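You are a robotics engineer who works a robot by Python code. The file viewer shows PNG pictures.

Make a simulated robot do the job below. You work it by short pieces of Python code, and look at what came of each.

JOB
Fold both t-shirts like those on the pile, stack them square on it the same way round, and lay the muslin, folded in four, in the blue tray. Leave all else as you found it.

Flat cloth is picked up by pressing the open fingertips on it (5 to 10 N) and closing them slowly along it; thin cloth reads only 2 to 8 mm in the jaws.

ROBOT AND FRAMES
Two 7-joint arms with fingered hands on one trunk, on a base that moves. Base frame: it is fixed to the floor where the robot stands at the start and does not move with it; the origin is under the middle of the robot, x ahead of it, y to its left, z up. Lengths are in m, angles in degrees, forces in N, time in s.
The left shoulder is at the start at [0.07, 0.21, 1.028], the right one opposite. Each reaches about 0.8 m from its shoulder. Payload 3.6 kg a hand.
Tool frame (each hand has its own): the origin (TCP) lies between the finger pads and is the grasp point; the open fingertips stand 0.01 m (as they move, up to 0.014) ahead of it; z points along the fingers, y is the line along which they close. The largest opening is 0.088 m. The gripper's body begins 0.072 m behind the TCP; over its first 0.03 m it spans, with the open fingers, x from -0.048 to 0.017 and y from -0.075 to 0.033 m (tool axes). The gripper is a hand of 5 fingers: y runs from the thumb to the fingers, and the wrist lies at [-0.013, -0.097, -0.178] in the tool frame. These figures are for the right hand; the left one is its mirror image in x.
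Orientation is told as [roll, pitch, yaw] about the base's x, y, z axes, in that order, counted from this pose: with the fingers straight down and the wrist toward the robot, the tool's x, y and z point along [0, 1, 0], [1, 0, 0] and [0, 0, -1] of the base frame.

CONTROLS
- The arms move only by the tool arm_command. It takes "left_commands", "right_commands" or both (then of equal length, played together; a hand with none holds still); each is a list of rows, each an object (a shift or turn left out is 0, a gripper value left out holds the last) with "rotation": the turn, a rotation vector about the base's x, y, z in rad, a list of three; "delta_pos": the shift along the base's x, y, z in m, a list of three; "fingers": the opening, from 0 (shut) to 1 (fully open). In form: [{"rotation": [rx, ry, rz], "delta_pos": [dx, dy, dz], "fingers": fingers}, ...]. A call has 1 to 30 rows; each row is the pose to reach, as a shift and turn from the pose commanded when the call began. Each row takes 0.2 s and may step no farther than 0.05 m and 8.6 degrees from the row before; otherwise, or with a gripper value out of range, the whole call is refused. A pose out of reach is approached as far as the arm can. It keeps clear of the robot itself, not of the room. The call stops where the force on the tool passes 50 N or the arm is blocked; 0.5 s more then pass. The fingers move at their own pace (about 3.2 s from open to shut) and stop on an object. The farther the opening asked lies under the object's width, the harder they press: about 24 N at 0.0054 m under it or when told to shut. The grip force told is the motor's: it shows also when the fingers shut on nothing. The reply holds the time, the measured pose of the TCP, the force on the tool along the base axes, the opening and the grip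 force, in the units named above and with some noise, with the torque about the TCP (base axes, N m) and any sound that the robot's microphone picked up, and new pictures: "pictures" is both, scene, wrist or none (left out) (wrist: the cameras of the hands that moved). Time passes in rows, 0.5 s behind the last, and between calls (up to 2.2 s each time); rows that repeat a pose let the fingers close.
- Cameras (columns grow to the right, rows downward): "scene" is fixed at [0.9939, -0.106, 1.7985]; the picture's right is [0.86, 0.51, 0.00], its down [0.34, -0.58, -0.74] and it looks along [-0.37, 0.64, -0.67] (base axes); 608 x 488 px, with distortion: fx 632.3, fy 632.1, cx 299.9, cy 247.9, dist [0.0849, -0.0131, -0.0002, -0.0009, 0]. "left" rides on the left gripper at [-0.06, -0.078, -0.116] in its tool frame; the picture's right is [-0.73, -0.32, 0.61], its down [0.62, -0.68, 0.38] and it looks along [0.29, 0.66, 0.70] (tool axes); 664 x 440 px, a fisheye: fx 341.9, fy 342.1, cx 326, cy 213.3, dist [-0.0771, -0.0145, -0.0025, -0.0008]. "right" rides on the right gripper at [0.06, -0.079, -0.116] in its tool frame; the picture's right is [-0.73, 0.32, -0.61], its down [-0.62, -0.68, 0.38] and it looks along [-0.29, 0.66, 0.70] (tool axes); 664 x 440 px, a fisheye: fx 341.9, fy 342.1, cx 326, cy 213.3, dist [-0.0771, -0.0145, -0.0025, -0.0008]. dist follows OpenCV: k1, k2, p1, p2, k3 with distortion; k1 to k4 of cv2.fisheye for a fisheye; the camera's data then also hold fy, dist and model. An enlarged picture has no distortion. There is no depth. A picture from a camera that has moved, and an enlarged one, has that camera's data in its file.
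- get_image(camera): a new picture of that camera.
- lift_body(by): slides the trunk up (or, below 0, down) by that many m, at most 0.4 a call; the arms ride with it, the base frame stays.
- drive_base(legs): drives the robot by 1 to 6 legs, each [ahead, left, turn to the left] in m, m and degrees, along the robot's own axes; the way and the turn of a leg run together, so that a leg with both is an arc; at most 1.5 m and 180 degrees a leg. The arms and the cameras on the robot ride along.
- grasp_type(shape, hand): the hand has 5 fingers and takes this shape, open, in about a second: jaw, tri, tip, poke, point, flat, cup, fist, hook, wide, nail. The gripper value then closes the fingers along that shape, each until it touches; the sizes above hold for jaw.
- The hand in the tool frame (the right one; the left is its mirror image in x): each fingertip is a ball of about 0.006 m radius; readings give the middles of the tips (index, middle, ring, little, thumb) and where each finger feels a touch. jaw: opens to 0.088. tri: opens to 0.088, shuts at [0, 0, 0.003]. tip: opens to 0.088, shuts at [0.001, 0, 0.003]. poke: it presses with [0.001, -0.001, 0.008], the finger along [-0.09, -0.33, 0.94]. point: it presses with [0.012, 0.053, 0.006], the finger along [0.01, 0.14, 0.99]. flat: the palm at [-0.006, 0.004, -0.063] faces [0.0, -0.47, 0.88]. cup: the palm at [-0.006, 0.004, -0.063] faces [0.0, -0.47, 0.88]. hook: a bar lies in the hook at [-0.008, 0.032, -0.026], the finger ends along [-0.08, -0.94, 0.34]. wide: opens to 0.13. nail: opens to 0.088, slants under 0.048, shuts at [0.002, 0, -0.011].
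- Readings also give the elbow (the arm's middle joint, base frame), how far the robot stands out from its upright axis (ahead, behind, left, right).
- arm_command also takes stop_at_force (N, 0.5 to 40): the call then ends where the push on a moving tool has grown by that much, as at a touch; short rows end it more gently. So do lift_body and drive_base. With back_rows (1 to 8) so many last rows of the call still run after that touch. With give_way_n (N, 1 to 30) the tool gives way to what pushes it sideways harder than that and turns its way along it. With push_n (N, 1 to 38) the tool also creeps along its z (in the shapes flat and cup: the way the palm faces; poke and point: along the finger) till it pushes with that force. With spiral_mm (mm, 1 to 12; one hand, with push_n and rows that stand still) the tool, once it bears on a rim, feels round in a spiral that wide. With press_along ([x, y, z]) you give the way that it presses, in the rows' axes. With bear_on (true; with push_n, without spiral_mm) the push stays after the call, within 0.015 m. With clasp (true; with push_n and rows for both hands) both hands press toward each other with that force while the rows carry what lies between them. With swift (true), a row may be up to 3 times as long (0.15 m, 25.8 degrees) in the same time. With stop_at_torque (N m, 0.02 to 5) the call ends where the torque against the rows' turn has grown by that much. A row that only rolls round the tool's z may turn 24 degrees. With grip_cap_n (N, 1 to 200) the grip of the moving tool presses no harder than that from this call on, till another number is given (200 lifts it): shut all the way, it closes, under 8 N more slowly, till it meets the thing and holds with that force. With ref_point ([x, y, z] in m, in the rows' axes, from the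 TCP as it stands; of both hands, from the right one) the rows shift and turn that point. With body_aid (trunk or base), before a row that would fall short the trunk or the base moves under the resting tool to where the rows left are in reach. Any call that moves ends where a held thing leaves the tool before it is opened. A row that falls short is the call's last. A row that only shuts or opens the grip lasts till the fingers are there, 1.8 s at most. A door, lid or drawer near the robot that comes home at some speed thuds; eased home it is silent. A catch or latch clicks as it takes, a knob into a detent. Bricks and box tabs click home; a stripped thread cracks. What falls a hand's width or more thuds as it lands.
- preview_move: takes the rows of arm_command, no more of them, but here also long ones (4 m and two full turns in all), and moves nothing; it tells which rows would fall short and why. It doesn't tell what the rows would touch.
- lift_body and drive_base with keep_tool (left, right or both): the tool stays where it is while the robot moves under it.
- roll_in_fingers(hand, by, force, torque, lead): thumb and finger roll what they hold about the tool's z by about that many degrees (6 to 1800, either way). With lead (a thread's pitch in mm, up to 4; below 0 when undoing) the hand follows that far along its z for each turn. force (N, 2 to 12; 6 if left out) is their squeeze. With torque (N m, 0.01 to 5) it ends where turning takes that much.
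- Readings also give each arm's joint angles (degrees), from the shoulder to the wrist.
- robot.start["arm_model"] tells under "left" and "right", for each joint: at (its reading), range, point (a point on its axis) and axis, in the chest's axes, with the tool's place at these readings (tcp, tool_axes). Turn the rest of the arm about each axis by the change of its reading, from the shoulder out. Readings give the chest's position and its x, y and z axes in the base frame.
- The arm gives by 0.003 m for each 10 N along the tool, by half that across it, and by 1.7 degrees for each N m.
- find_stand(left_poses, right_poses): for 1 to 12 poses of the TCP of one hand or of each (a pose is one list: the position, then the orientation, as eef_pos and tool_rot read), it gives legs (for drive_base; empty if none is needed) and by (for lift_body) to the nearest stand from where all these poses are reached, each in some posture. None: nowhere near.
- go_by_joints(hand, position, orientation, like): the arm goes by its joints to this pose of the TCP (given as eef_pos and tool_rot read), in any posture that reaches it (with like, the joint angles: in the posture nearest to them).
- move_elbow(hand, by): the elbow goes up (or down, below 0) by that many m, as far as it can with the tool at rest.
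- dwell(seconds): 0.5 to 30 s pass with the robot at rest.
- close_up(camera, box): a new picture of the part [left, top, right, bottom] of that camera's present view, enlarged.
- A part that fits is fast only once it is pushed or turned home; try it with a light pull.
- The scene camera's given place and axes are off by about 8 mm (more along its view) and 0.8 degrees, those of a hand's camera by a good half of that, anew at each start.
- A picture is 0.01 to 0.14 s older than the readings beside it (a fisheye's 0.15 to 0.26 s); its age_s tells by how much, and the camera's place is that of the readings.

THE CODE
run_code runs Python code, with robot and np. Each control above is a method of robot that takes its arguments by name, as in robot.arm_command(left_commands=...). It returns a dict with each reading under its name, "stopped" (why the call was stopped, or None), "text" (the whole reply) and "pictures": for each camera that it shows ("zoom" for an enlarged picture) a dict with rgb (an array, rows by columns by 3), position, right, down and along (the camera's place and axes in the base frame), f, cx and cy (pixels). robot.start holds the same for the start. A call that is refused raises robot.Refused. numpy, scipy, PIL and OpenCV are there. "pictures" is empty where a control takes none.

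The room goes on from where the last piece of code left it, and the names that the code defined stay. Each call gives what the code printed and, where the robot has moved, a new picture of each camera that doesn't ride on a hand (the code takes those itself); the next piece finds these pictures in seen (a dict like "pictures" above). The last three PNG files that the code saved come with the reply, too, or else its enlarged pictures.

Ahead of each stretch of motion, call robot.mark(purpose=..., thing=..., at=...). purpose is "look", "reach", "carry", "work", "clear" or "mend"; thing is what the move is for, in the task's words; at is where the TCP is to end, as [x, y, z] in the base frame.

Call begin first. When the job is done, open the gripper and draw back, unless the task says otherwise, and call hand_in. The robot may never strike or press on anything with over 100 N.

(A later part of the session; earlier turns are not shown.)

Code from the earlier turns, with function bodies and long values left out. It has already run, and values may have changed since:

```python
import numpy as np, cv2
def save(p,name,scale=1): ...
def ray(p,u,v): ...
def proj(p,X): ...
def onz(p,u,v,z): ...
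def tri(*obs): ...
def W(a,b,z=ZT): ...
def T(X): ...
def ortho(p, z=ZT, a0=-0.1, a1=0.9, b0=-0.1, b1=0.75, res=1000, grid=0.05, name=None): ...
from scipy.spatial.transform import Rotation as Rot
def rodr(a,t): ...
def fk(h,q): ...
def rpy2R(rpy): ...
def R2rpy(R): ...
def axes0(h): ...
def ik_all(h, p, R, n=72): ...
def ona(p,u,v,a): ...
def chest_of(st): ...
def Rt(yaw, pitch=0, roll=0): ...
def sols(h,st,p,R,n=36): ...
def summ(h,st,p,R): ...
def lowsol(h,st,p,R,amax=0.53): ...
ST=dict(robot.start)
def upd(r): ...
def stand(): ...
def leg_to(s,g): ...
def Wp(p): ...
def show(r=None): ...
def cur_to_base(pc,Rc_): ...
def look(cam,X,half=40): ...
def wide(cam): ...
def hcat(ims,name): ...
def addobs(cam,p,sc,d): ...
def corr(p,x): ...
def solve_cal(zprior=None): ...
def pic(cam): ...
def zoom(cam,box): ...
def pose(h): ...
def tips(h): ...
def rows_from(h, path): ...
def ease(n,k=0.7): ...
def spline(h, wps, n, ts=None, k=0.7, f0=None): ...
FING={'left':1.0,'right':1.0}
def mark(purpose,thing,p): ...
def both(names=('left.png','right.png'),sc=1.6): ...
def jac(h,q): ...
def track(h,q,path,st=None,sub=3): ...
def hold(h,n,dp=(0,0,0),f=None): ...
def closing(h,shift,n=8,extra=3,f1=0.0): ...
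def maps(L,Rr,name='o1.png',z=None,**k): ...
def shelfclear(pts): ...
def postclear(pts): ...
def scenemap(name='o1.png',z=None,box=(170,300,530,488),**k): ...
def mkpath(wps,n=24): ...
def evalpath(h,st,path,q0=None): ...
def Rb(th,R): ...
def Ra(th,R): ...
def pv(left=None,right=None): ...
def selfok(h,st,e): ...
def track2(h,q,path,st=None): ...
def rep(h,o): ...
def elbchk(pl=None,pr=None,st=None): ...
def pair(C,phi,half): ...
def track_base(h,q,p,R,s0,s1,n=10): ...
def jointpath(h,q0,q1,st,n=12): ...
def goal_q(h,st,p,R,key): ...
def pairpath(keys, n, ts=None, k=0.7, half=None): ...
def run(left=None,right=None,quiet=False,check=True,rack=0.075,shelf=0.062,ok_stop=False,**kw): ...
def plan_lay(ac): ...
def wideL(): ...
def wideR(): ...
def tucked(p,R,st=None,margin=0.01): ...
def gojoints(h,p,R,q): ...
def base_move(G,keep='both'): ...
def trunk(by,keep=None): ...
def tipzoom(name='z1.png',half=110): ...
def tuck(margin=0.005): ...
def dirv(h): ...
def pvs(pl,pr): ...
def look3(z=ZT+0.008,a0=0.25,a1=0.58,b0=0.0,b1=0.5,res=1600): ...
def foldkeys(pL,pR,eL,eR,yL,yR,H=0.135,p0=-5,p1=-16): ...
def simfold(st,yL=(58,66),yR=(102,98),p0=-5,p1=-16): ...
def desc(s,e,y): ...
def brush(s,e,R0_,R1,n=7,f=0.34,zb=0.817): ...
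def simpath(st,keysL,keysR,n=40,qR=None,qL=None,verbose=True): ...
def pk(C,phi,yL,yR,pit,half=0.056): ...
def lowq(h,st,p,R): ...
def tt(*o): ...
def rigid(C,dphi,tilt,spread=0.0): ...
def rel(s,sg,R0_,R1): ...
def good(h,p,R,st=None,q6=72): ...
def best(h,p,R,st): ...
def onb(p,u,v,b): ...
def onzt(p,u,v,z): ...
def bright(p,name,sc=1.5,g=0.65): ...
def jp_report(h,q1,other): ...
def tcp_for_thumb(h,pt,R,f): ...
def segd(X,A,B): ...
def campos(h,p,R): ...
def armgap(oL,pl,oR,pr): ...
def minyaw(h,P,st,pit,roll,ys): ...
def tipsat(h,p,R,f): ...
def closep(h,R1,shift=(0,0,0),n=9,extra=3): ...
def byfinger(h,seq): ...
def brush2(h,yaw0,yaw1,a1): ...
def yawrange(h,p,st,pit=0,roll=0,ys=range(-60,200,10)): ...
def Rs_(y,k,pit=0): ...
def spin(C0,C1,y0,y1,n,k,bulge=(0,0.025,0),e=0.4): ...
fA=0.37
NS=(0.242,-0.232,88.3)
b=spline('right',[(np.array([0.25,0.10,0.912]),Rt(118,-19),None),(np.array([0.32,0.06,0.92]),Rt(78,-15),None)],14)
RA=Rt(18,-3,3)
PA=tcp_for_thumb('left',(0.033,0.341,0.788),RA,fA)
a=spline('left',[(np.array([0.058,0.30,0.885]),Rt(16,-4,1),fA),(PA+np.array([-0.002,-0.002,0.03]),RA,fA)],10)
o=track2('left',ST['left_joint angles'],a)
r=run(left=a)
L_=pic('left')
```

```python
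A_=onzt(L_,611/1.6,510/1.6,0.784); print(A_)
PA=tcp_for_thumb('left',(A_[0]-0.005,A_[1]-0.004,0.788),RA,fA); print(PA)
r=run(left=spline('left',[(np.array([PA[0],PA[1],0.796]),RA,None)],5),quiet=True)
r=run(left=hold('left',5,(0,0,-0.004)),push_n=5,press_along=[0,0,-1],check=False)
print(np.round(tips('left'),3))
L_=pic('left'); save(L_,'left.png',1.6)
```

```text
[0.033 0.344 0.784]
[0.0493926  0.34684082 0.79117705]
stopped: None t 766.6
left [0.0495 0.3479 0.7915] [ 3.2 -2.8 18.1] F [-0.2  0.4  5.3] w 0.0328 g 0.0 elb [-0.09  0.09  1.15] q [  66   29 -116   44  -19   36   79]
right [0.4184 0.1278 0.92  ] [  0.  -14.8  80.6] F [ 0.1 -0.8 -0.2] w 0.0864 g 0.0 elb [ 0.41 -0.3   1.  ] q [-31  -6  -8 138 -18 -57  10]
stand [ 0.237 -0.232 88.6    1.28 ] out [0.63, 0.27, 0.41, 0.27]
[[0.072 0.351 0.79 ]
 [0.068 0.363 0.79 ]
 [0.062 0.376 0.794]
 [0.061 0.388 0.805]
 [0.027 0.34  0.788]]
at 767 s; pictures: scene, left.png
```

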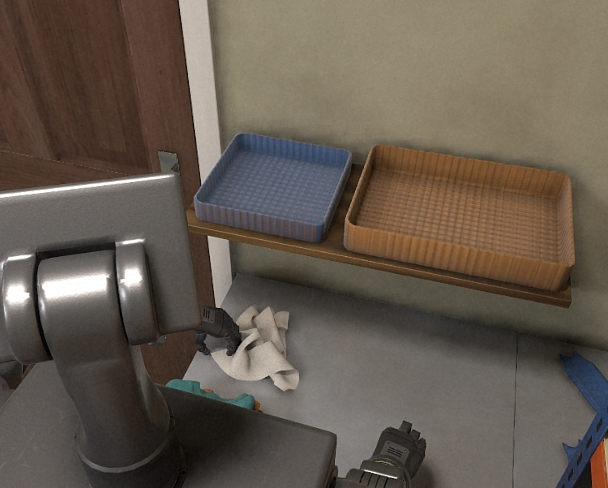

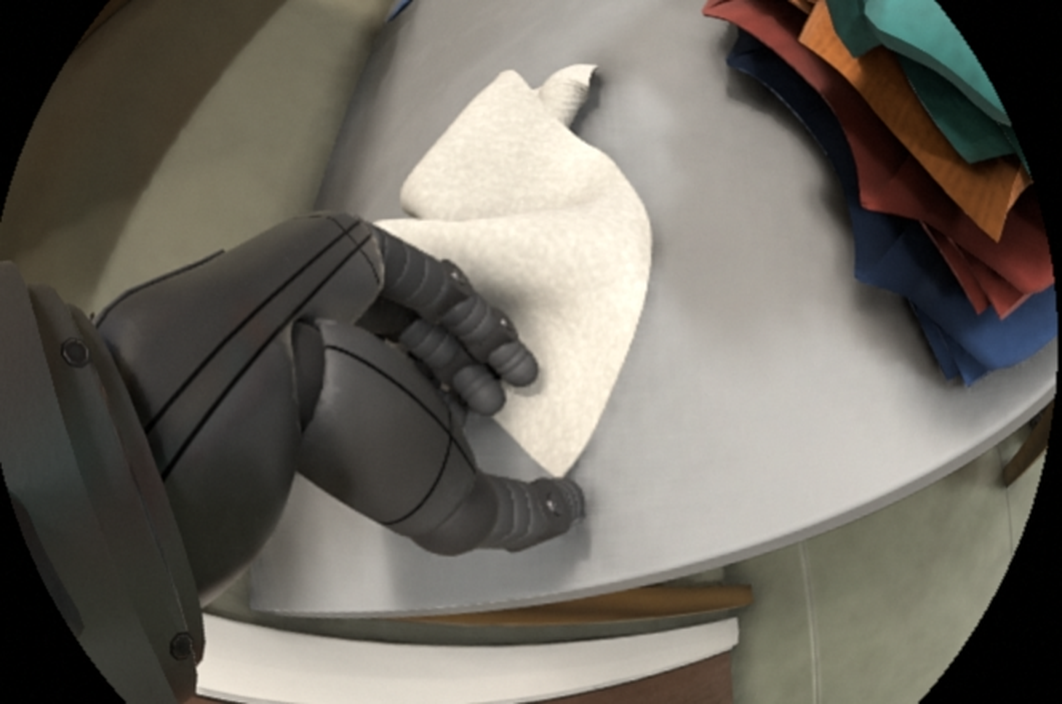

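```python
def closeq(h,yaw,roll,p0,p1,shift=(0,0,0),n=9,extra=3):
    p,R=pose(h); f0=FING[h]; out=[(p,Rt(yaw,p0,roll),f0)]
    for i in range(1,n+1):
        t=i/n; out.append((p+np.array(shift)*t,Rt(yaw,p0+(p1-p0)*t,roll),f0*(1-t)))
    return out+[out[-1]]*extra
mark('work','muslin',pose('left')[0])
r=run(left=closeq('left',18,3,-1.2,-4,0.004*dirv('left')),push_n=5,press_along=[0,0,-1],check=False)
print(np.round(tips('left'),3))
L_=pic('left'); save(L_,'left.png',1.6)
```

```text
stopped: None t 769.8
left [0.0538 0.3497 0.7904] [ 2.8 -4.6 17.9] F [-0.3  1.9  5.4] w 0.0024 g 24.5 elb [-0.08  0.09  1.15] q [  64   28 -114   41  -18   38   77]
right [0.4185 0.1277 0.9201] [  0.  -14.8  80.6] F [ 0.2 -1.   0.3] w 0.0864 g 0.0 elb [ 0.41 -0.3   1.  ] q [-31  -6  -8 138 -18 -57  10]
stand [ 0.237 -0.232 88.6    1.28 ] out [0.63, 0.27, 0.4, 0.27]
[[0.065 0.346 0.787]
 [0.049 0.358 0.792]
 [0.048 0.372 0.791]
 [0.046 0.384 0.803]
 [0.061 0.346 0.793]]
at 770 s; pictures: scene, left.png
```

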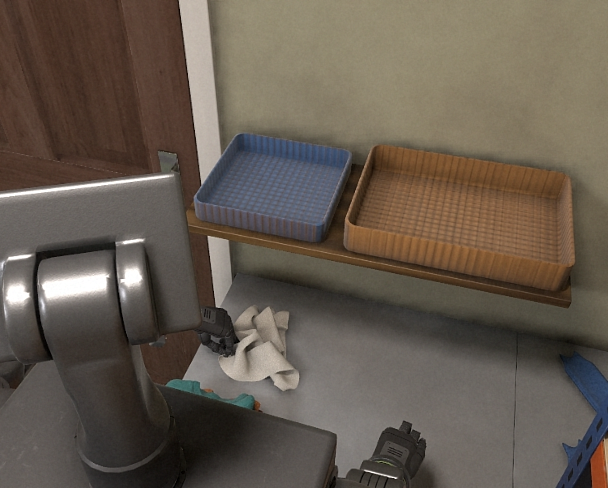

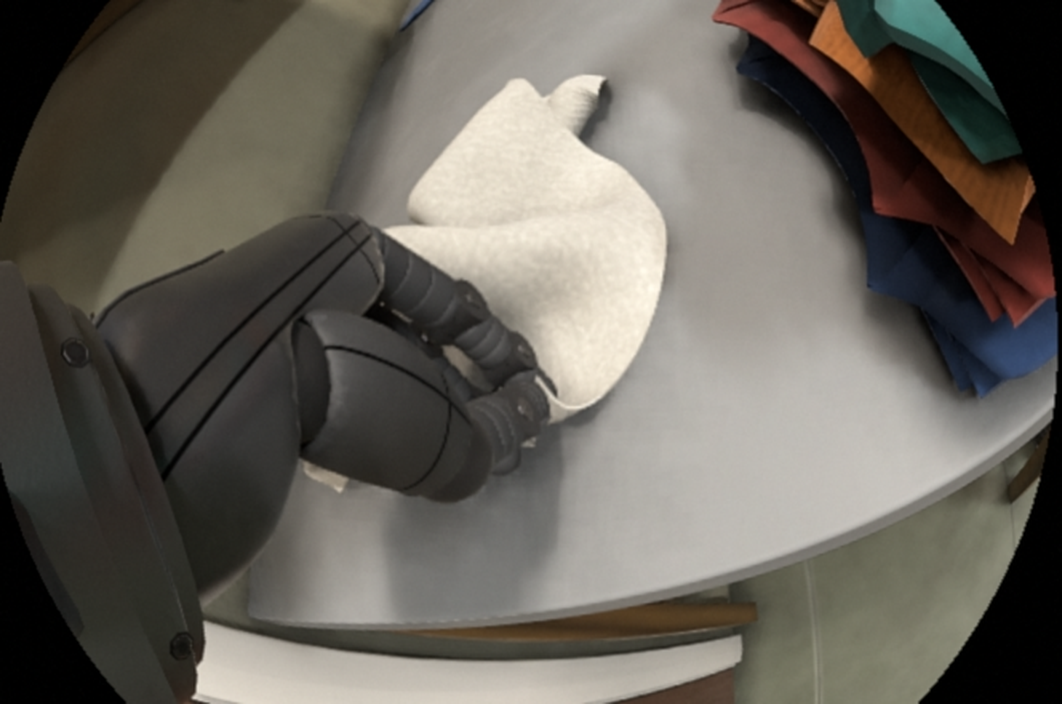

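```python
keys=[(np.array([0.085,0.348,0.84]),Rt(21,-12,2),None),(np.array([0.21,0.335,0.885]),Rt(32,-25),None),(np.array([0.33,0.295,0.945]),Rt(44,-38),None),(np.array([0.345,0.245,1.05]),Rt(50,-48),None),(np.array([0.315,0.225,1.16]),Rt(52,-56),None)]
a=spline('left',keys,28)
b=spline('right',[(np.array([0.485,0.085,0.90]),Rt(90,-26),0.6)],12); b=b+[b[-1]]*16
oL=track2('left',ST['left_joint angles'],a); oR=track2('right',ST['right_joint angles'],b); rep('left',oL); rep('right',oR); print(armgap(oL,a,oR,b)); print(pvs(a,b))
print([np.round(x[1][3],2).tolist() for x in oL[::4]])
```

```text
left shelf 0.107 rack 0.374 q6 -55 q4 43..132 flags [] end [ 49  32 -73 132 -22 -55  71] [-0.1   0.06  1.11]
  right shelf 0.311 rack 0.093 q6 -58 q4 135..139 flags [] end [-48  18   2 135  -7 -26  23] [ 0.54 -0.37  1.06]
[0.232 0.282 0.251 0.209]
every row is in reach
[[-0.09, 0.09, 1.15], [-0.12, 0.09, 1.17], [-0.12, 0.08, 1.17], [-0.1, 0.08, 1.13], [-0.07, 0.05, 1.08], [-0.08, 0.05, 1.08], [-0.09, 0.05, 1.09]]
at 770 s; pictures: scene
```

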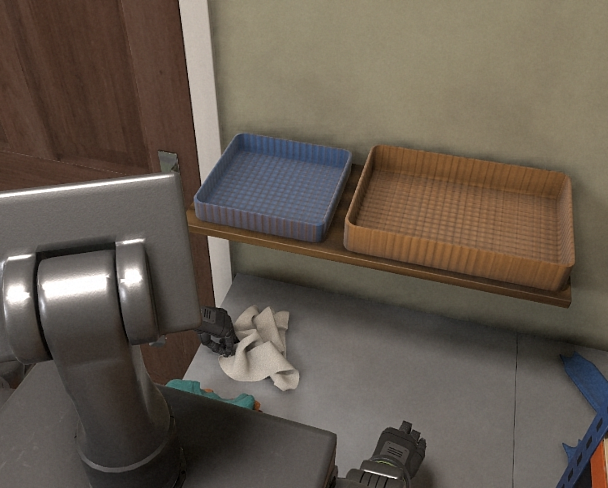

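```python
keys=[(np.array([0.085,0.348,0.84]),Rt(21,-12,2),None),(np.array([0.21,0.335,0.885]),Rt(32,-25),None),(np.array([0.345,0.28,0.945]),Rt(44,-38),None)]
a=spline('left',keys,18,k=0.5)
b=spline('right',[(np.array([0.478,0.085,0.90]),Rt(79,-24),0.6)],12); b=b+[b[-1]]*6
mark('carry','muslin',keys[-1][0])
r=run(left=a,right=b)
L_,R_=both()
```

```text
stopped: None t 774.9
left [0.3446 0.2789 0.9418] [  0.  -37.5  43.9] F [-0.9  1.3 -3.6] w 0.0 g 24.3 elb [-0.07  0.06  1.08] q [ 47  25 -84  96 -23 -28  78]
right [0.4781 0.0851 0.8993] [  0.  -23.7  79.2] F [ 1.1 -0.7  0.5] w 0.0532 g 0.1 elb [ 0.51 -0.36  1.05] q [-45  12  -4 137 -27 -36  38]
stand [ 0.237 -0.232 88.6    1.281] out [0.54, 0.27, 0.38, 0.33]
at 775 s; pictures: scene, left.png, right.png
```

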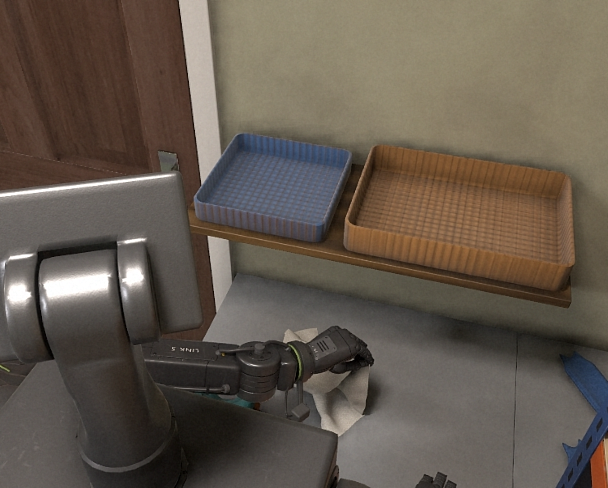

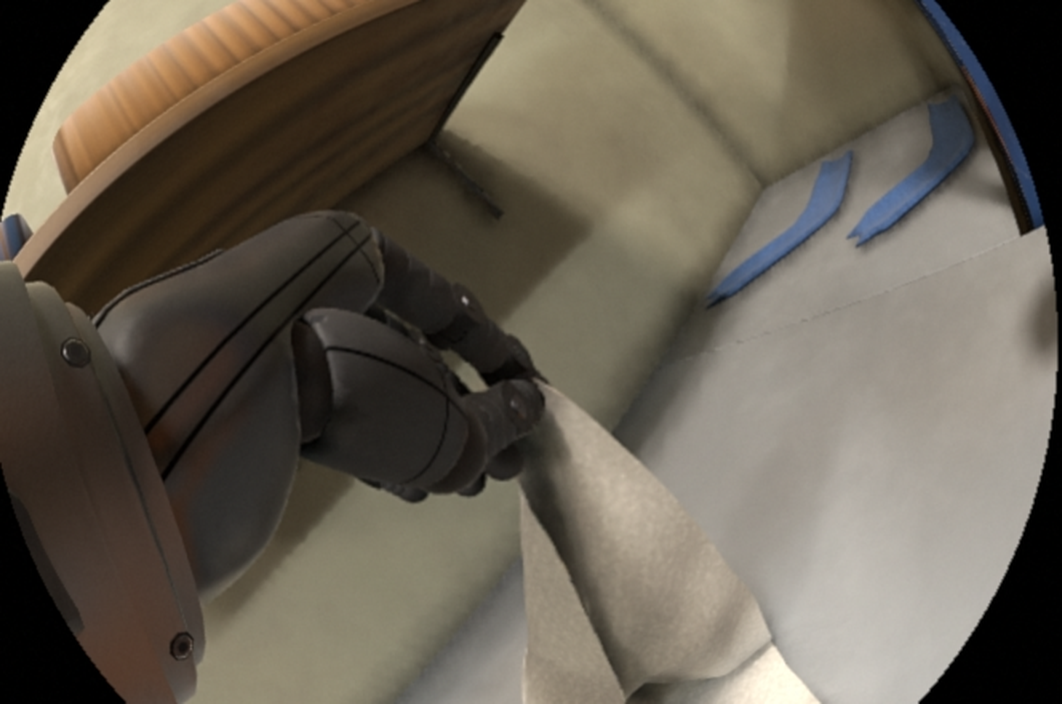

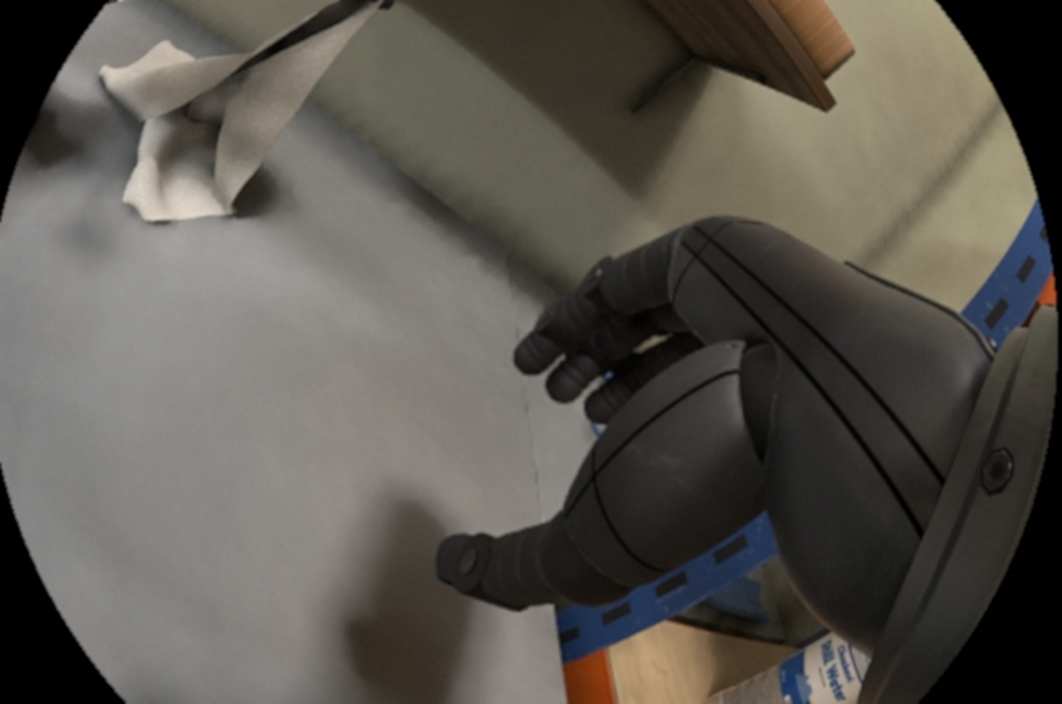

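```python
keys=[(np.array([0.355,0.232,1.04]),Rt(50,-48),None),(np.array([0.335,0.215,1.16]),Rt(52,-56),None)]
a=spline('left',keys,14,k=0.6)
mark('carry','muslin',keys[-1][0])
r=run(left=a)
L_,R_=both()
z=zoom('scene',[250,270,450,488]); save(z,'z.png',1.5)
```

```text
stopped: None t 778.1
left [0.3349 0.2157 1.1605] [  0.  -56.3  51.9] F [-0.8  1.6 -4.9] w 0.0 g 24.6 elb [-0.08  0.06  1.1 ] q [ 49  28 -75 132 -23 -58  70]
right [0.4779 0.0851 0.8996] [  0.  -23.7  79.2] F [ 1.1 -1.2  0.4] w 0.0532 g 0.1 elb [ 0.51 -0.36  1.05] q [-45  12  -4 137 -27 -36  38]
stand [ 0.237 -0.232 88.6    1.281] out [0.48, 0.27, 0.39, 0.33]
at 779 s; pictures: scene, left.png, right.png, z.png
```

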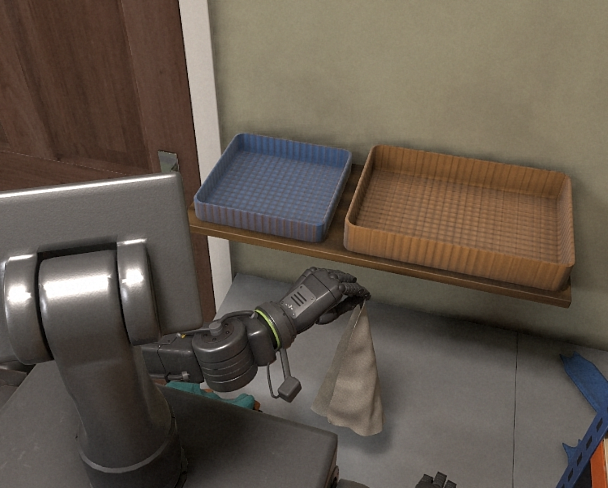

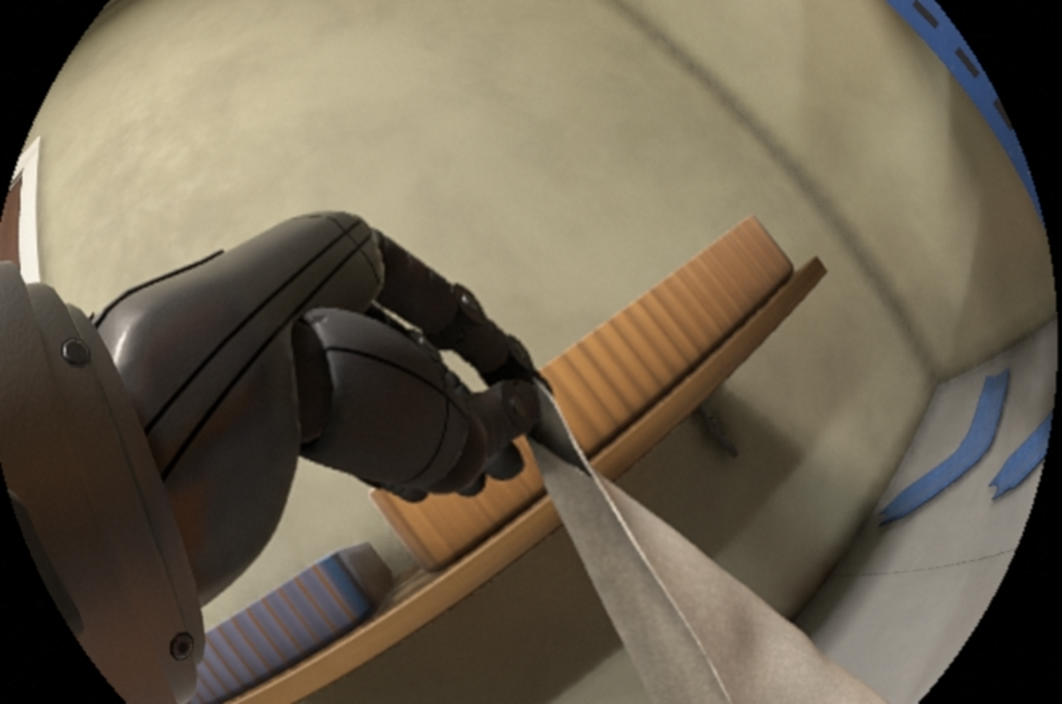

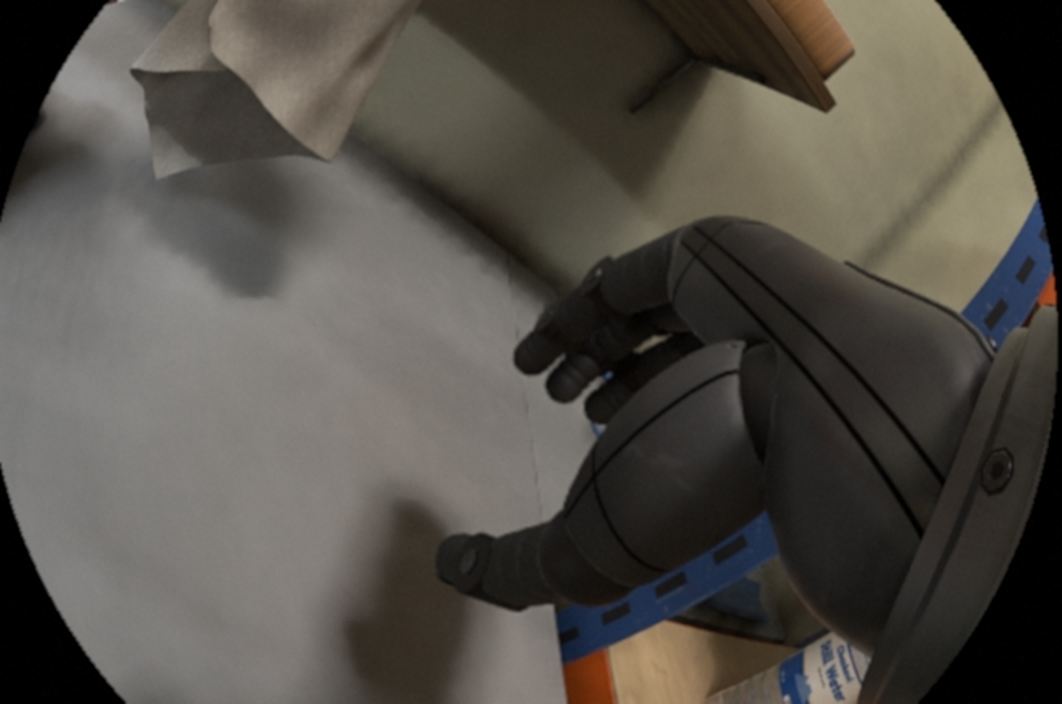

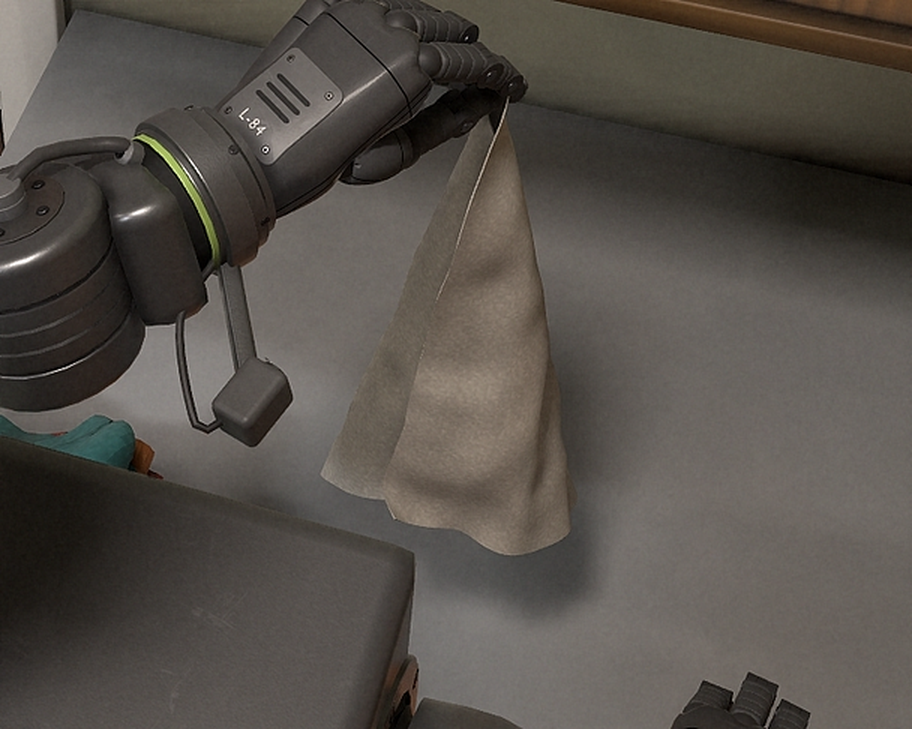

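```python
z=zoom('scene',[290,340,410,450]); bright(z,'z.png',1.5,0.75)
zr=zoom('right',[70,0,230,130]); bright(zr,'z2.png',1.5,0.7)
R_=pic('right')
```

```text
at 782 s; pictures: z.png, z2.png
```

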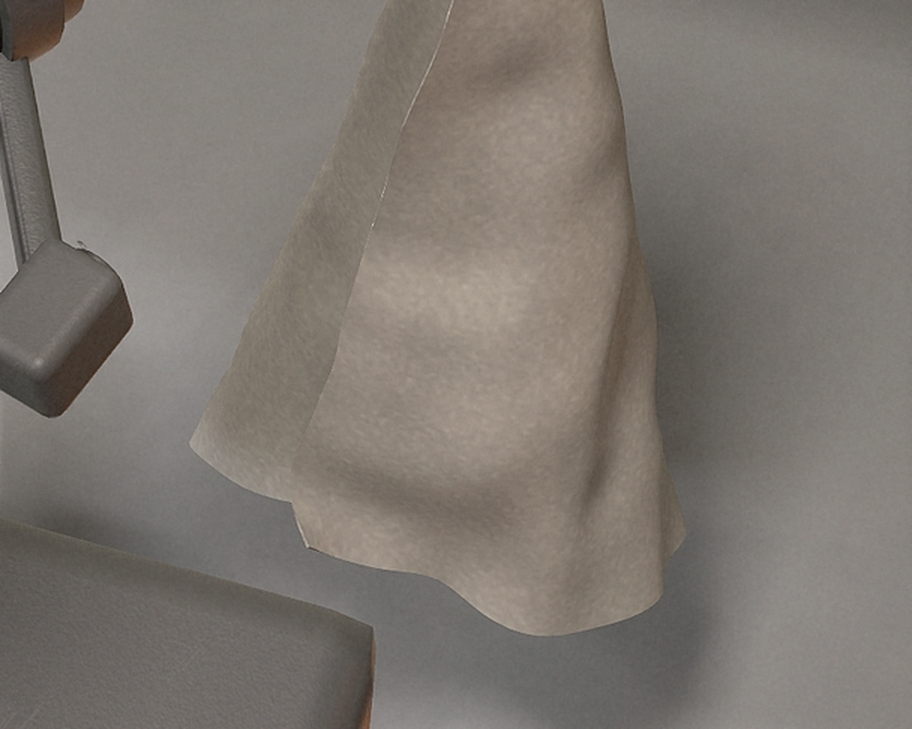

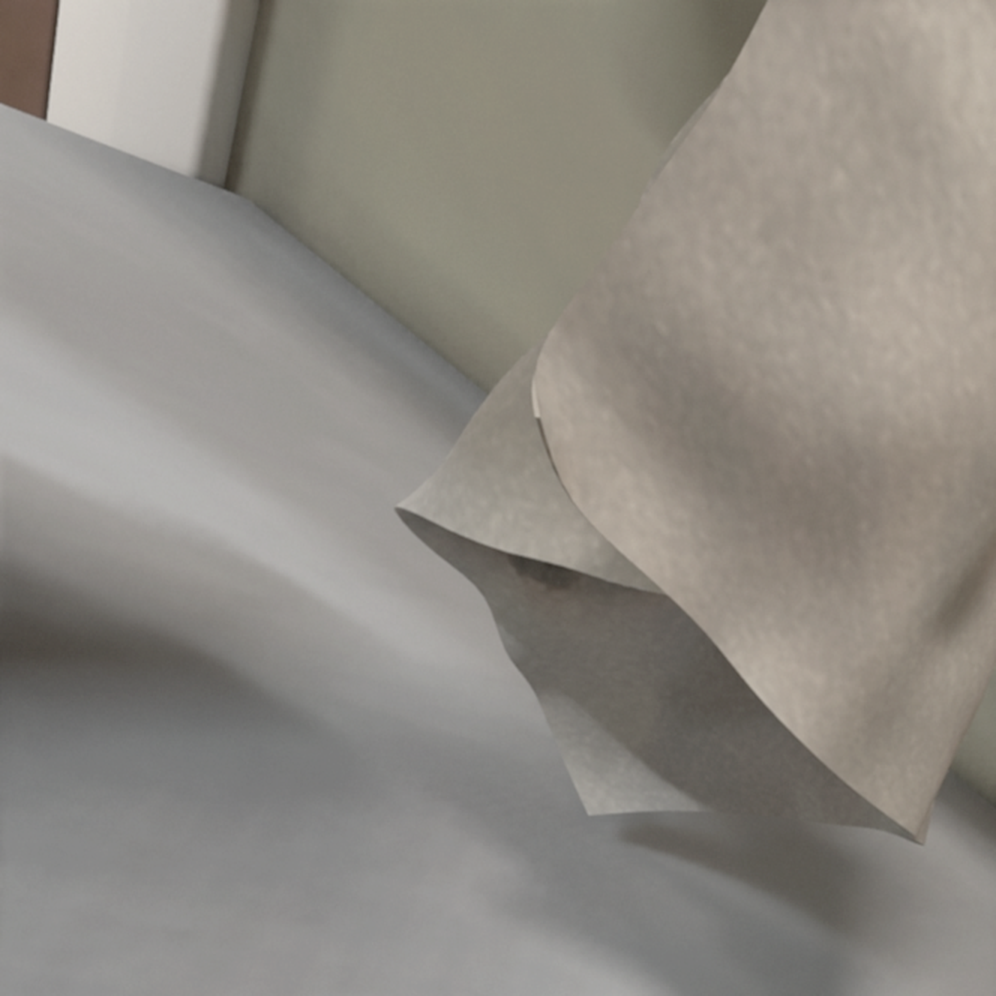

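```python
def tz2(a,b): return tt((z,a[0]/1.5,a[1]/1.5),(zr,b[0]/1.5,b[1]/1.5))
for n,a_,b_ in (('B',(308,547),(538,417)),('Lfold',(190,442),(397,510)),('Rfold',(685,535),(922,843)),('Rfold2',(661,596),(922,843)),('low',(540,635),(760,700)),('low2',(430,575),(600,530)),('low3',(480,610),(660,590)),('edge',(293,470),(545,345))):
    print(n,tz2(a_,b_))
print('C on z',[onzt(zr,590/1.5,813/1.5,zz).round(3).tolist() for zz in (0.783,0.80,0.82)])
print(np.round(tips('left'),3))
```

```text
B (array([0.313, 0.176, 0.914]), [0.0004, 0.0004])
Lfold (array([0.27 , 0.233, 0.858]), [0.0005, 0.0005])
Rfold (array([0.398, 0.234, 0.87 ]), [0.0007, 0.0007])
Rfold2 (array([0.397, 0.208, 0.88 ]), [0.0007, 0.0007])
low (array([0.365, 0.176, 0.899]), [0.0061, 0.0061])
low2 (array([0.335, 0.176, 0.908]), [0.0088, 0.0088])
low3 (array([0.348, 0.171, 0.908]), [0.009, 0.009])
edge (array([0.304, 0.191, 0.921]), [0.0012, 0.0012])
C on z [[0.309, 0.285, 0.783], [0.318, 0.258, 0.8], [0.327, 0.227, 0.82]]
[[0.345 0.221 1.168]
 [0.325 0.218 1.157]
 [0.316 0.229 1.16 ]
 [0.302 0.232 1.167]
 [0.338 0.215 1.168]]
at 782 s; pictures: none, as the robot has not moved
```

```python
st=stand()
def Rz_(d): return Rot.from_euler('z',d,degrees=True).as_matrix()
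def Rzy(zv,yv):
    zv=np.array(zv,float); zv/=np.linalg.norm(zv); yv=np.array(yv,float); yv-=zv*(yv@zv); yv/=np.linalg.norm(yv); return np.c_[np.cross(yv,zv),yv,zv]
for P1,y,pit,ro in (((0.36,0.215,1.20),72,-60,-45),((0.34,0.22,1.20),75,-62,-45),((0.36,0.23,1.22),65,-65,-55),((0.38,0.23,1.22),70,-68,-50)):
    a=spline('left',[(np.array(P1),Rt(y,pit)@Rz_(ro),None)],14); o=track2('left',ST['left_joint angles'],a); print(P1,y,ro); rep('left',o)
def allq(h,p,R,st):
    c,Rc=chest_of(st); so=[x for x in sols(h,st,np.array(p,float),R,90) if abs(x[1][5])<78 and x[3]>3 and selfok(h,st,x[2])]
    return [(np.round(x[1]).astype(int).tolist(),np.round(x[2],2).tolist(),round(postclear(c+fk(h,x[1])[2]@Rc.T),3)) for x in so]
for zv,yv in (((0,1,0),(0.8,0,0.6)),((0,0.95,-0.3),(0.9,0.1,0.4)),((0.25,0.92,-0.3),(0.8,0,0.6)),((-0.25,0.92,-0.3),(0.9,0.3,0.3)),((0,0.8,-0.6),(0.8,0.36,0.48))):
    s=allq('right',(0.41,0.19,0.97),Rzy(zv,yv),st); print(zv,yv,len(s),s[len(s)//3] if s else None)
```

```text
(0.36, 0.215, 1.2) 72 -45
  left shelf 0.226 rack 0.269 q6 -81 q4 114..131 flags [(9, 'X'), (10, 'X'), (11, 'X'), (12, 'X'), (13, 'X')] end [ 15 -21 -59 114 -72 -81  77] [ 0.17 -0.07  1.02]
(0.34, 0.22, 1.2) 75 -45
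  left shelf 0.226 rack 0.277 q6 -81 q4 115..131 flags [(9, 'X'), (10, 'X'), (11, 'X'), (12, 'X'), (13, 'X')] end [ 15 -19 -58 115 -74 -81  79] [ 0.16 -0.07  1.01]
(0.36, 0.23, 1.22) 65 -55
  left shelf 0.226 rack 0.277 q6 -81 q4 115..131 flags [(9, 'X'), (10, 'X'), (11, 'X'), (12, 'X'), (13, 'X')] end [ 20 -20 -57 115 -65 -80  84] [ 0.16 -0.05  1.02]
(0.38, 0.23, 1.22) 70 -50
  left shelf 0.226 rack 0.249 q6 -81 q4 108..131 flags [(9, 'X'), (10, 'X'), (11, 'X'), (12, 'X'), (13, 'X')] end [ 22 -21 -60 108 -72 -81  89] [ 0.17 -0.04  1.03]
(0, 1, 0) (0.8, 0, 0.6) 8 ([-13, 14, -36, 99, -113, -73, 168], [0.5, -0.22, 0.98], np.float64(0.136))
(0, 0.95, -0.3) (0.9, 0.1, 0.4) 10 ([-14, 16, -38, 114, 95, 73, -34], [0.51, -0.22, 0.98], np.float64(0.129))
(0.25, 0.92, -0.3) (0.8, 0, 0.6) 0 None
(-0.25, 0.92, -0.3) (0.9, 0.3, 0.3) 26 ([-15, 27, -38, 121, -75, -64, 151], [0.57, -0.22, 1.0], np.float64(0.087))
(0, 0.8, -0.6) (0.8, 0.36, 0.48) 12 ([-15, 15, -35, 124, -69, -70, 112], [0.51, -0.23, 0.98], np.float64(0.129))
at 782 s; pictures: none, as the robot has not moved
```

```python
p,R=pose('left'); q=np.array(ST['left_joint angles'],float); c,Rc=chest_of(st)
for d in (-80,80):
    q2=q.copy(); q2[6]+=d; p2,R2,_=fk('left',q2); R2=Rc@R2; print(d,np.round(c+Rc@p2,3),'z',np.round(R2[:,2],2),'y',np.round(R2[:,1],2))
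p1,R1,_=fk('left',q); print(np.round(Rc@R1,2),np.round(R,2))
```

```text
-80 [0.303 0.239 1.174] z [ 0.03  1.   -0.06] y [ 0.98 -0.02  0.17]
80 [0.348 0.201 1.198] z [ 0.96  0.26 -0.06] y [-0.25  0.95  0.18]
[[-0.79  0.34  0.51]
 [ 0.62  0.43  0.65]
 [ 0.    0.83 -0.55]] [[-0.79  0.34  0.51]
 [ 0.62  0.44  0.65]
 [ 0.    0.83 -0.55]]
at 782 s; pictures: none, as the robot has not moved
```

```python
q2=q.copy(); q2[6]+=80; R2=Rc@fk('left',q2)[1]
Rtar=Rz_(12)@R2
a=spline('left',[(np.array([0.36,0.225,1.168]),Rtar,None)],16); o=track2('left',ST['left_joint angles'],a); rep('left',o)
assert not any(x[3] for x in o)
mark('work','muslin',a[-1][0])
r=run(left=a)
z=zoom('scene',[290,280,450,470]); bright(z,'z.png',1.5,0.75)
zr=zoom('right',[80,0,260,150]); bright(zr,'z2.png',1.5,0.7)
L_=pic('left'); save(L_,'left.png',1.6)
```

```text
left shelf 0.220 rack 0.350 q6 -58 q4 124..131 flags [] end [ 18   7 -54 124 -35 -51 123] [ 0.02 -0.04  1.  ]
stopped: None t 785.3
left [0.3606 0.2246 1.1676] [-86.5 -10.1 116.9] F [-0.4 -0.8 -5.4] w 0.0 g 24.0 elb [ 0.02 -0.04  0.99] q [ 18   7 -54 124 -35 -51 123]
right [0.4783 0.0849 0.8996] [  0.  -23.7  79.2] F [ 1.2 -1.   0.7] w 0.0532 g 0.1 elb [ 0.51 -0.36  1.05] q [-45  12  -4 137 -26 -36  38]
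stand [ 0.237 -0.232 88.6    1.28 ] out [0.48, 0.27, 0.3, 0.33]
at 786 s; pictures: scene, z.png, z2.png, left.png
```

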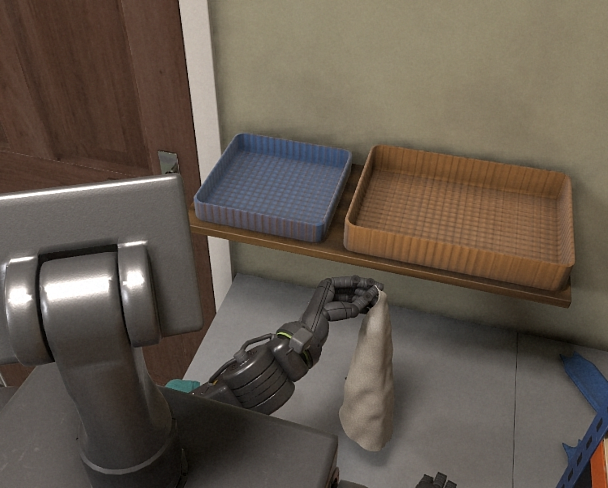

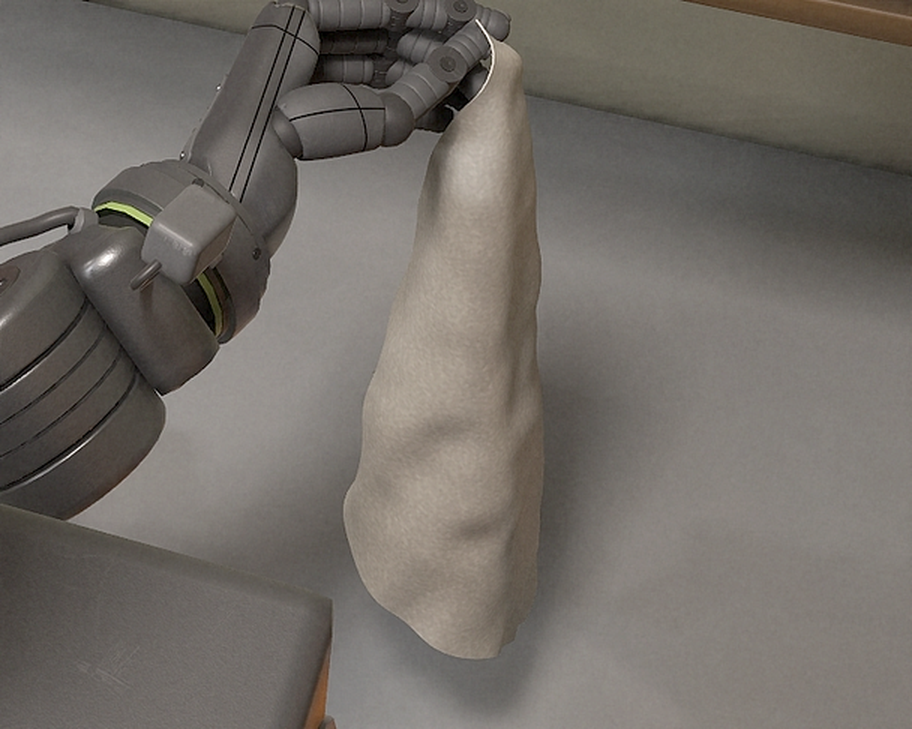

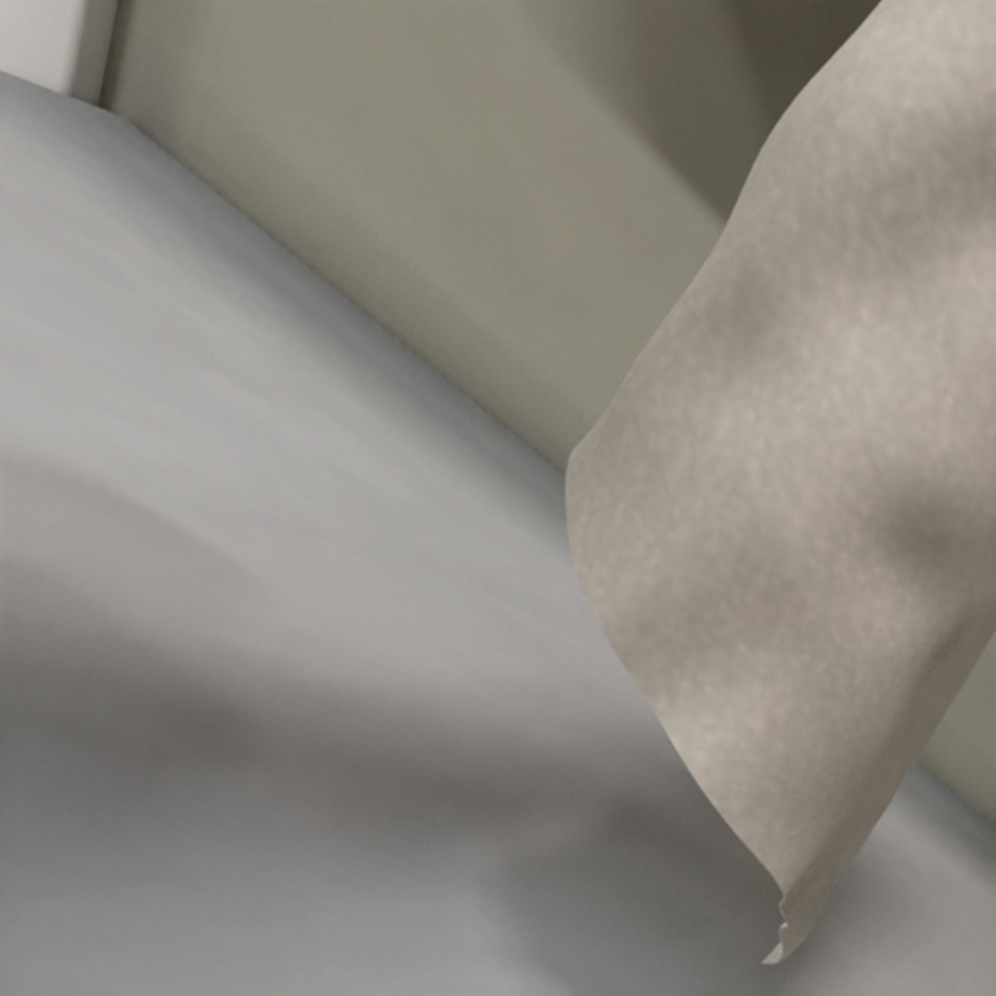

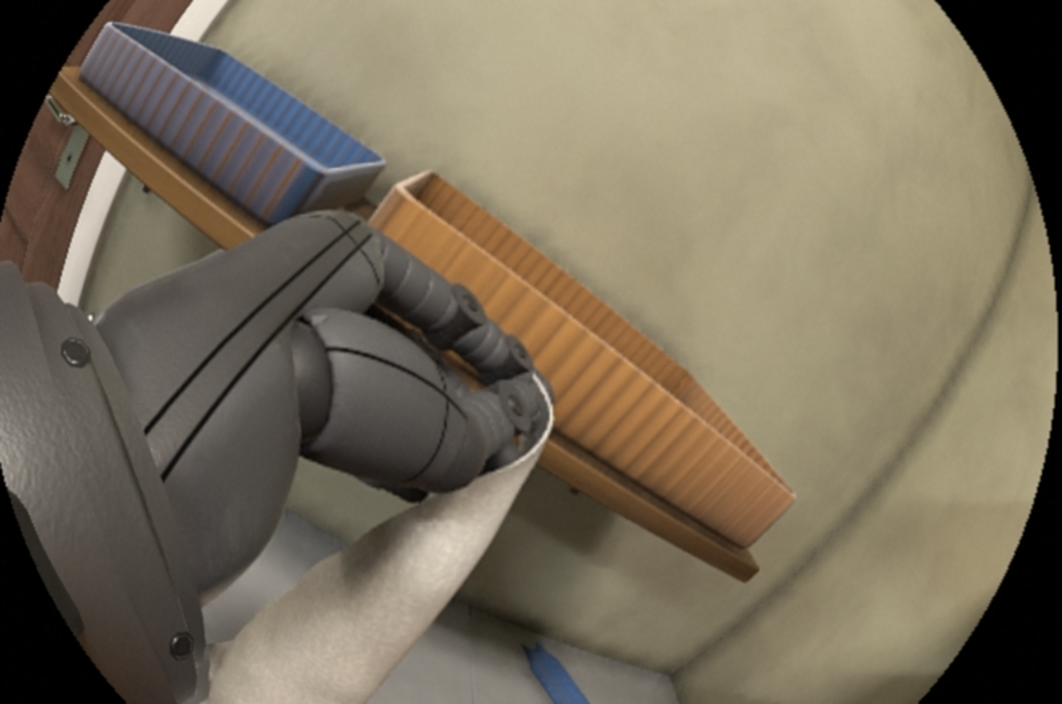

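```python
Rmid=Rz_(12)@Rc@fk('left',q)[1]
for d,yy in ((-70,15),(-70,25),(-85,20)):
    q2=q.copy(); q2[6]+=d; Rtar=Rz_(yy)@Rc@fk('left',q2)[1]
    a=spline('left',[(np.array([0.36,0.225,1.168]),Rmid,None),(np.array([0.345,0.225,1.168]),Rtar,None)],28,k=0.4); o=track2('left',ST['left_joint angles'],a); print(d,yy,np.round(Rtar[:,2],2),np.round(Rtar[:,1],2)); rep('left',o)
```

```text
-70 15 [-0.2   0.97 -0.16] [0.92 0.24 0.31]
  left shelf 0.223 rack 0.310 q6 -80 q4 123..126 flags [] end [ 47   9 -78 123 -35 -80  -4] [0.02 0.07 1.07]
-70 25 [-0.37  0.92 -0.16] [0.86 0.4  0.31]
  left shelf 0.223 rack 0.285 q6 -80 q4 118..126 flags [] end [ 33  -2 -70 118 -49 -79 -15] [0.07 0.01 1.03]
-85 20 [-0.32  0.95 -0.  ] [0.94 0.32 0.1 ]
  left shelf 0.223 rack 0.292 q6 -80 q4 120..126 flags [] end [ 39   3 -75 120 -43 -80 -24] [0.04 0.04 1.05]
at 786 s; pictures: none, as the robot has not moved
```

```python
for s in ((0.237,-0.232,88.6,1.28),(0.23,-0.34,88,1.28),(0.23,-0.40,88,1.28),(0.18,-0.40,88,1.28),(0.172,-0.458,87.6,1.28)):
    best_=[]
    for d in (0,-35,-70):
        q2=q.copy(); q2[6]+=d; Rb_=Rc@fk('left',q2)[1]; m=None
        for yy in range(0,90,5):
            Rq=Rz_(yy)@Rb_
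            so=[x for x in sols('left',s,np.array([0.35,0.225,1.168]),Rq,48) if abs(x[1][5])<74 and x[3]>3 and selfok('left',s,x[2])]
            if so: m=round(float(np.degrees(np.arctan2(Rq[1,2],Rq[0,2]))))
        best_.append((d,m))
    rr=[]
    for zv,yv in (((0,0.95,-0.3),(0.9,0.1,0.4)),((0.25,0.92,-0.3),(0.85,-0.1,0.45)),((0.2,0.8,-0.55),(0.9,0.1,0.4))):
        so=allq('right',(0.385,0.19,0.92),Rzy(zv,yv),s); rr.append(min([abs(x[0][5]) for x in so]) if so else None)
    print(s,best_,rr)
```

```text
(0.237, -0.232, 88.6, 1.28) [(0, 77), (-35, 95), (-70, 107)] [70, None, None]
(0.23, -0.34, 88, 1.28) [(0, 87), (-35, 110), (-70, 117)] [67, None, None]
(0.23, -0.4, 88, 1.28) [(0, 97), (-35, 115), (-70, 127)] [61, None, None]
(0.18, -0.4, 88, 1.28) [(0, 92), (-35, 110), (-70, 122)] [53, 71, 69]
(0.172, -0.458, 87.6, 1.28) [(0, 97), (-35, 115), (-70, 122)] [44, 64, 60]
at 786 s; pictures: none, as the robot has not moved
```

```python
q2=q.copy(); q2[6]+=-45; Rb_=Rc@fk('left',q2)[1]; hz=np.degrees(np.arctan2(Rb_[1,2],Rb_[0,2])); Rtar=Rz_(114-hz)@Rb_; Rmid=Rz_(18)@Rc@fk('left',q)[1]
mark('reach','muslin',np.array([0.385,0.19,0.92]))
r=base_move((0.172,-0.45,87.6),keep='left'); show(r)
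a=spline('left',[(np.array([0.355,0.22,1.168]),Rmid,None),(np.array([0.35,0.215,1.168]),Rtar,None)],26,k=0.5); o=track2('left',ST['left_joint angles'],a); rep('left',o); print(pvs(a,None))
```

```text
stopped: None t 791.3
left [0.3603 0.2219 1.1672] [-86.5 -10.2 116.7] F [-0.5 -0.9 -5.7] w 0.0 g 23.7 elb [ 0.04 -0.15  1.09] q [ 46  -9 -42  68 -32 -25 133]
right [ 0.4186 -0.1405  0.8994] [  0.  -23.7  78.2] F [ 1.  -1.1  0.5] w 0.0532 g 0.0 elb [ 0.44 -0.59  1.05] q [-45  12  -4 137 -27 -36  38]
stand [ 0.169 -0.45  87.9    1.28 ] out [0.71, 0.27, 0.27, 0.33]
  left shelf 0.226 rack 0.267 q6 -69 q4 56..71 flags [] end [ 74 -15 -86  56 -22 -69  48] [ 0.08 -0.1   1.2 ]
every row is in reach
at 792 s; pictures: scene
```

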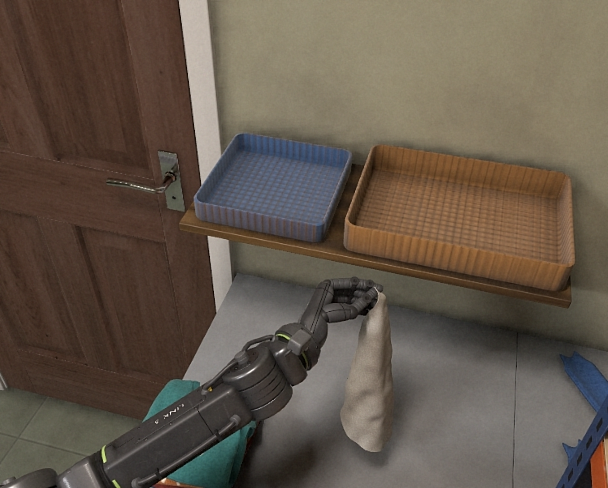

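```python
mark('work','muslin',a[-1][0])
r=run(left=a)
z=zoom('scene',[290,280,450,470]); bright(z,'z.png',1.5,0.75)
R_=pic('right'); save(R_,'right.png',1.6)
L_=pic('left'); save(L_,'left.png',1.6)
```

```text
stopped: None t 797.7
left [0.3505 0.2151 1.1683] [ 61.8 -36.8  41.7] F [-2.7  3.1 -0.3] w 0.0 g 24.0 elb [ 0.08 -0.09  1.22] q [ 79 -14 -94  58 -14 -71  53]
right [ 0.4187 -0.1406  0.8995] [  0.1 -23.7  78.2] F [ 0.8 -1.1  0.7] w 0.0532 g 0.0 elb [ 0.44 -0.59  1.05] q [-45  12  -4 137 -27 -36  38]
stand [ 0.169 -0.45  87.9    1.28 ] out [0.69, 0.27, 0.27, 0.33]
at 798 s; pictures: scene, z.png, right.png, left.png
```

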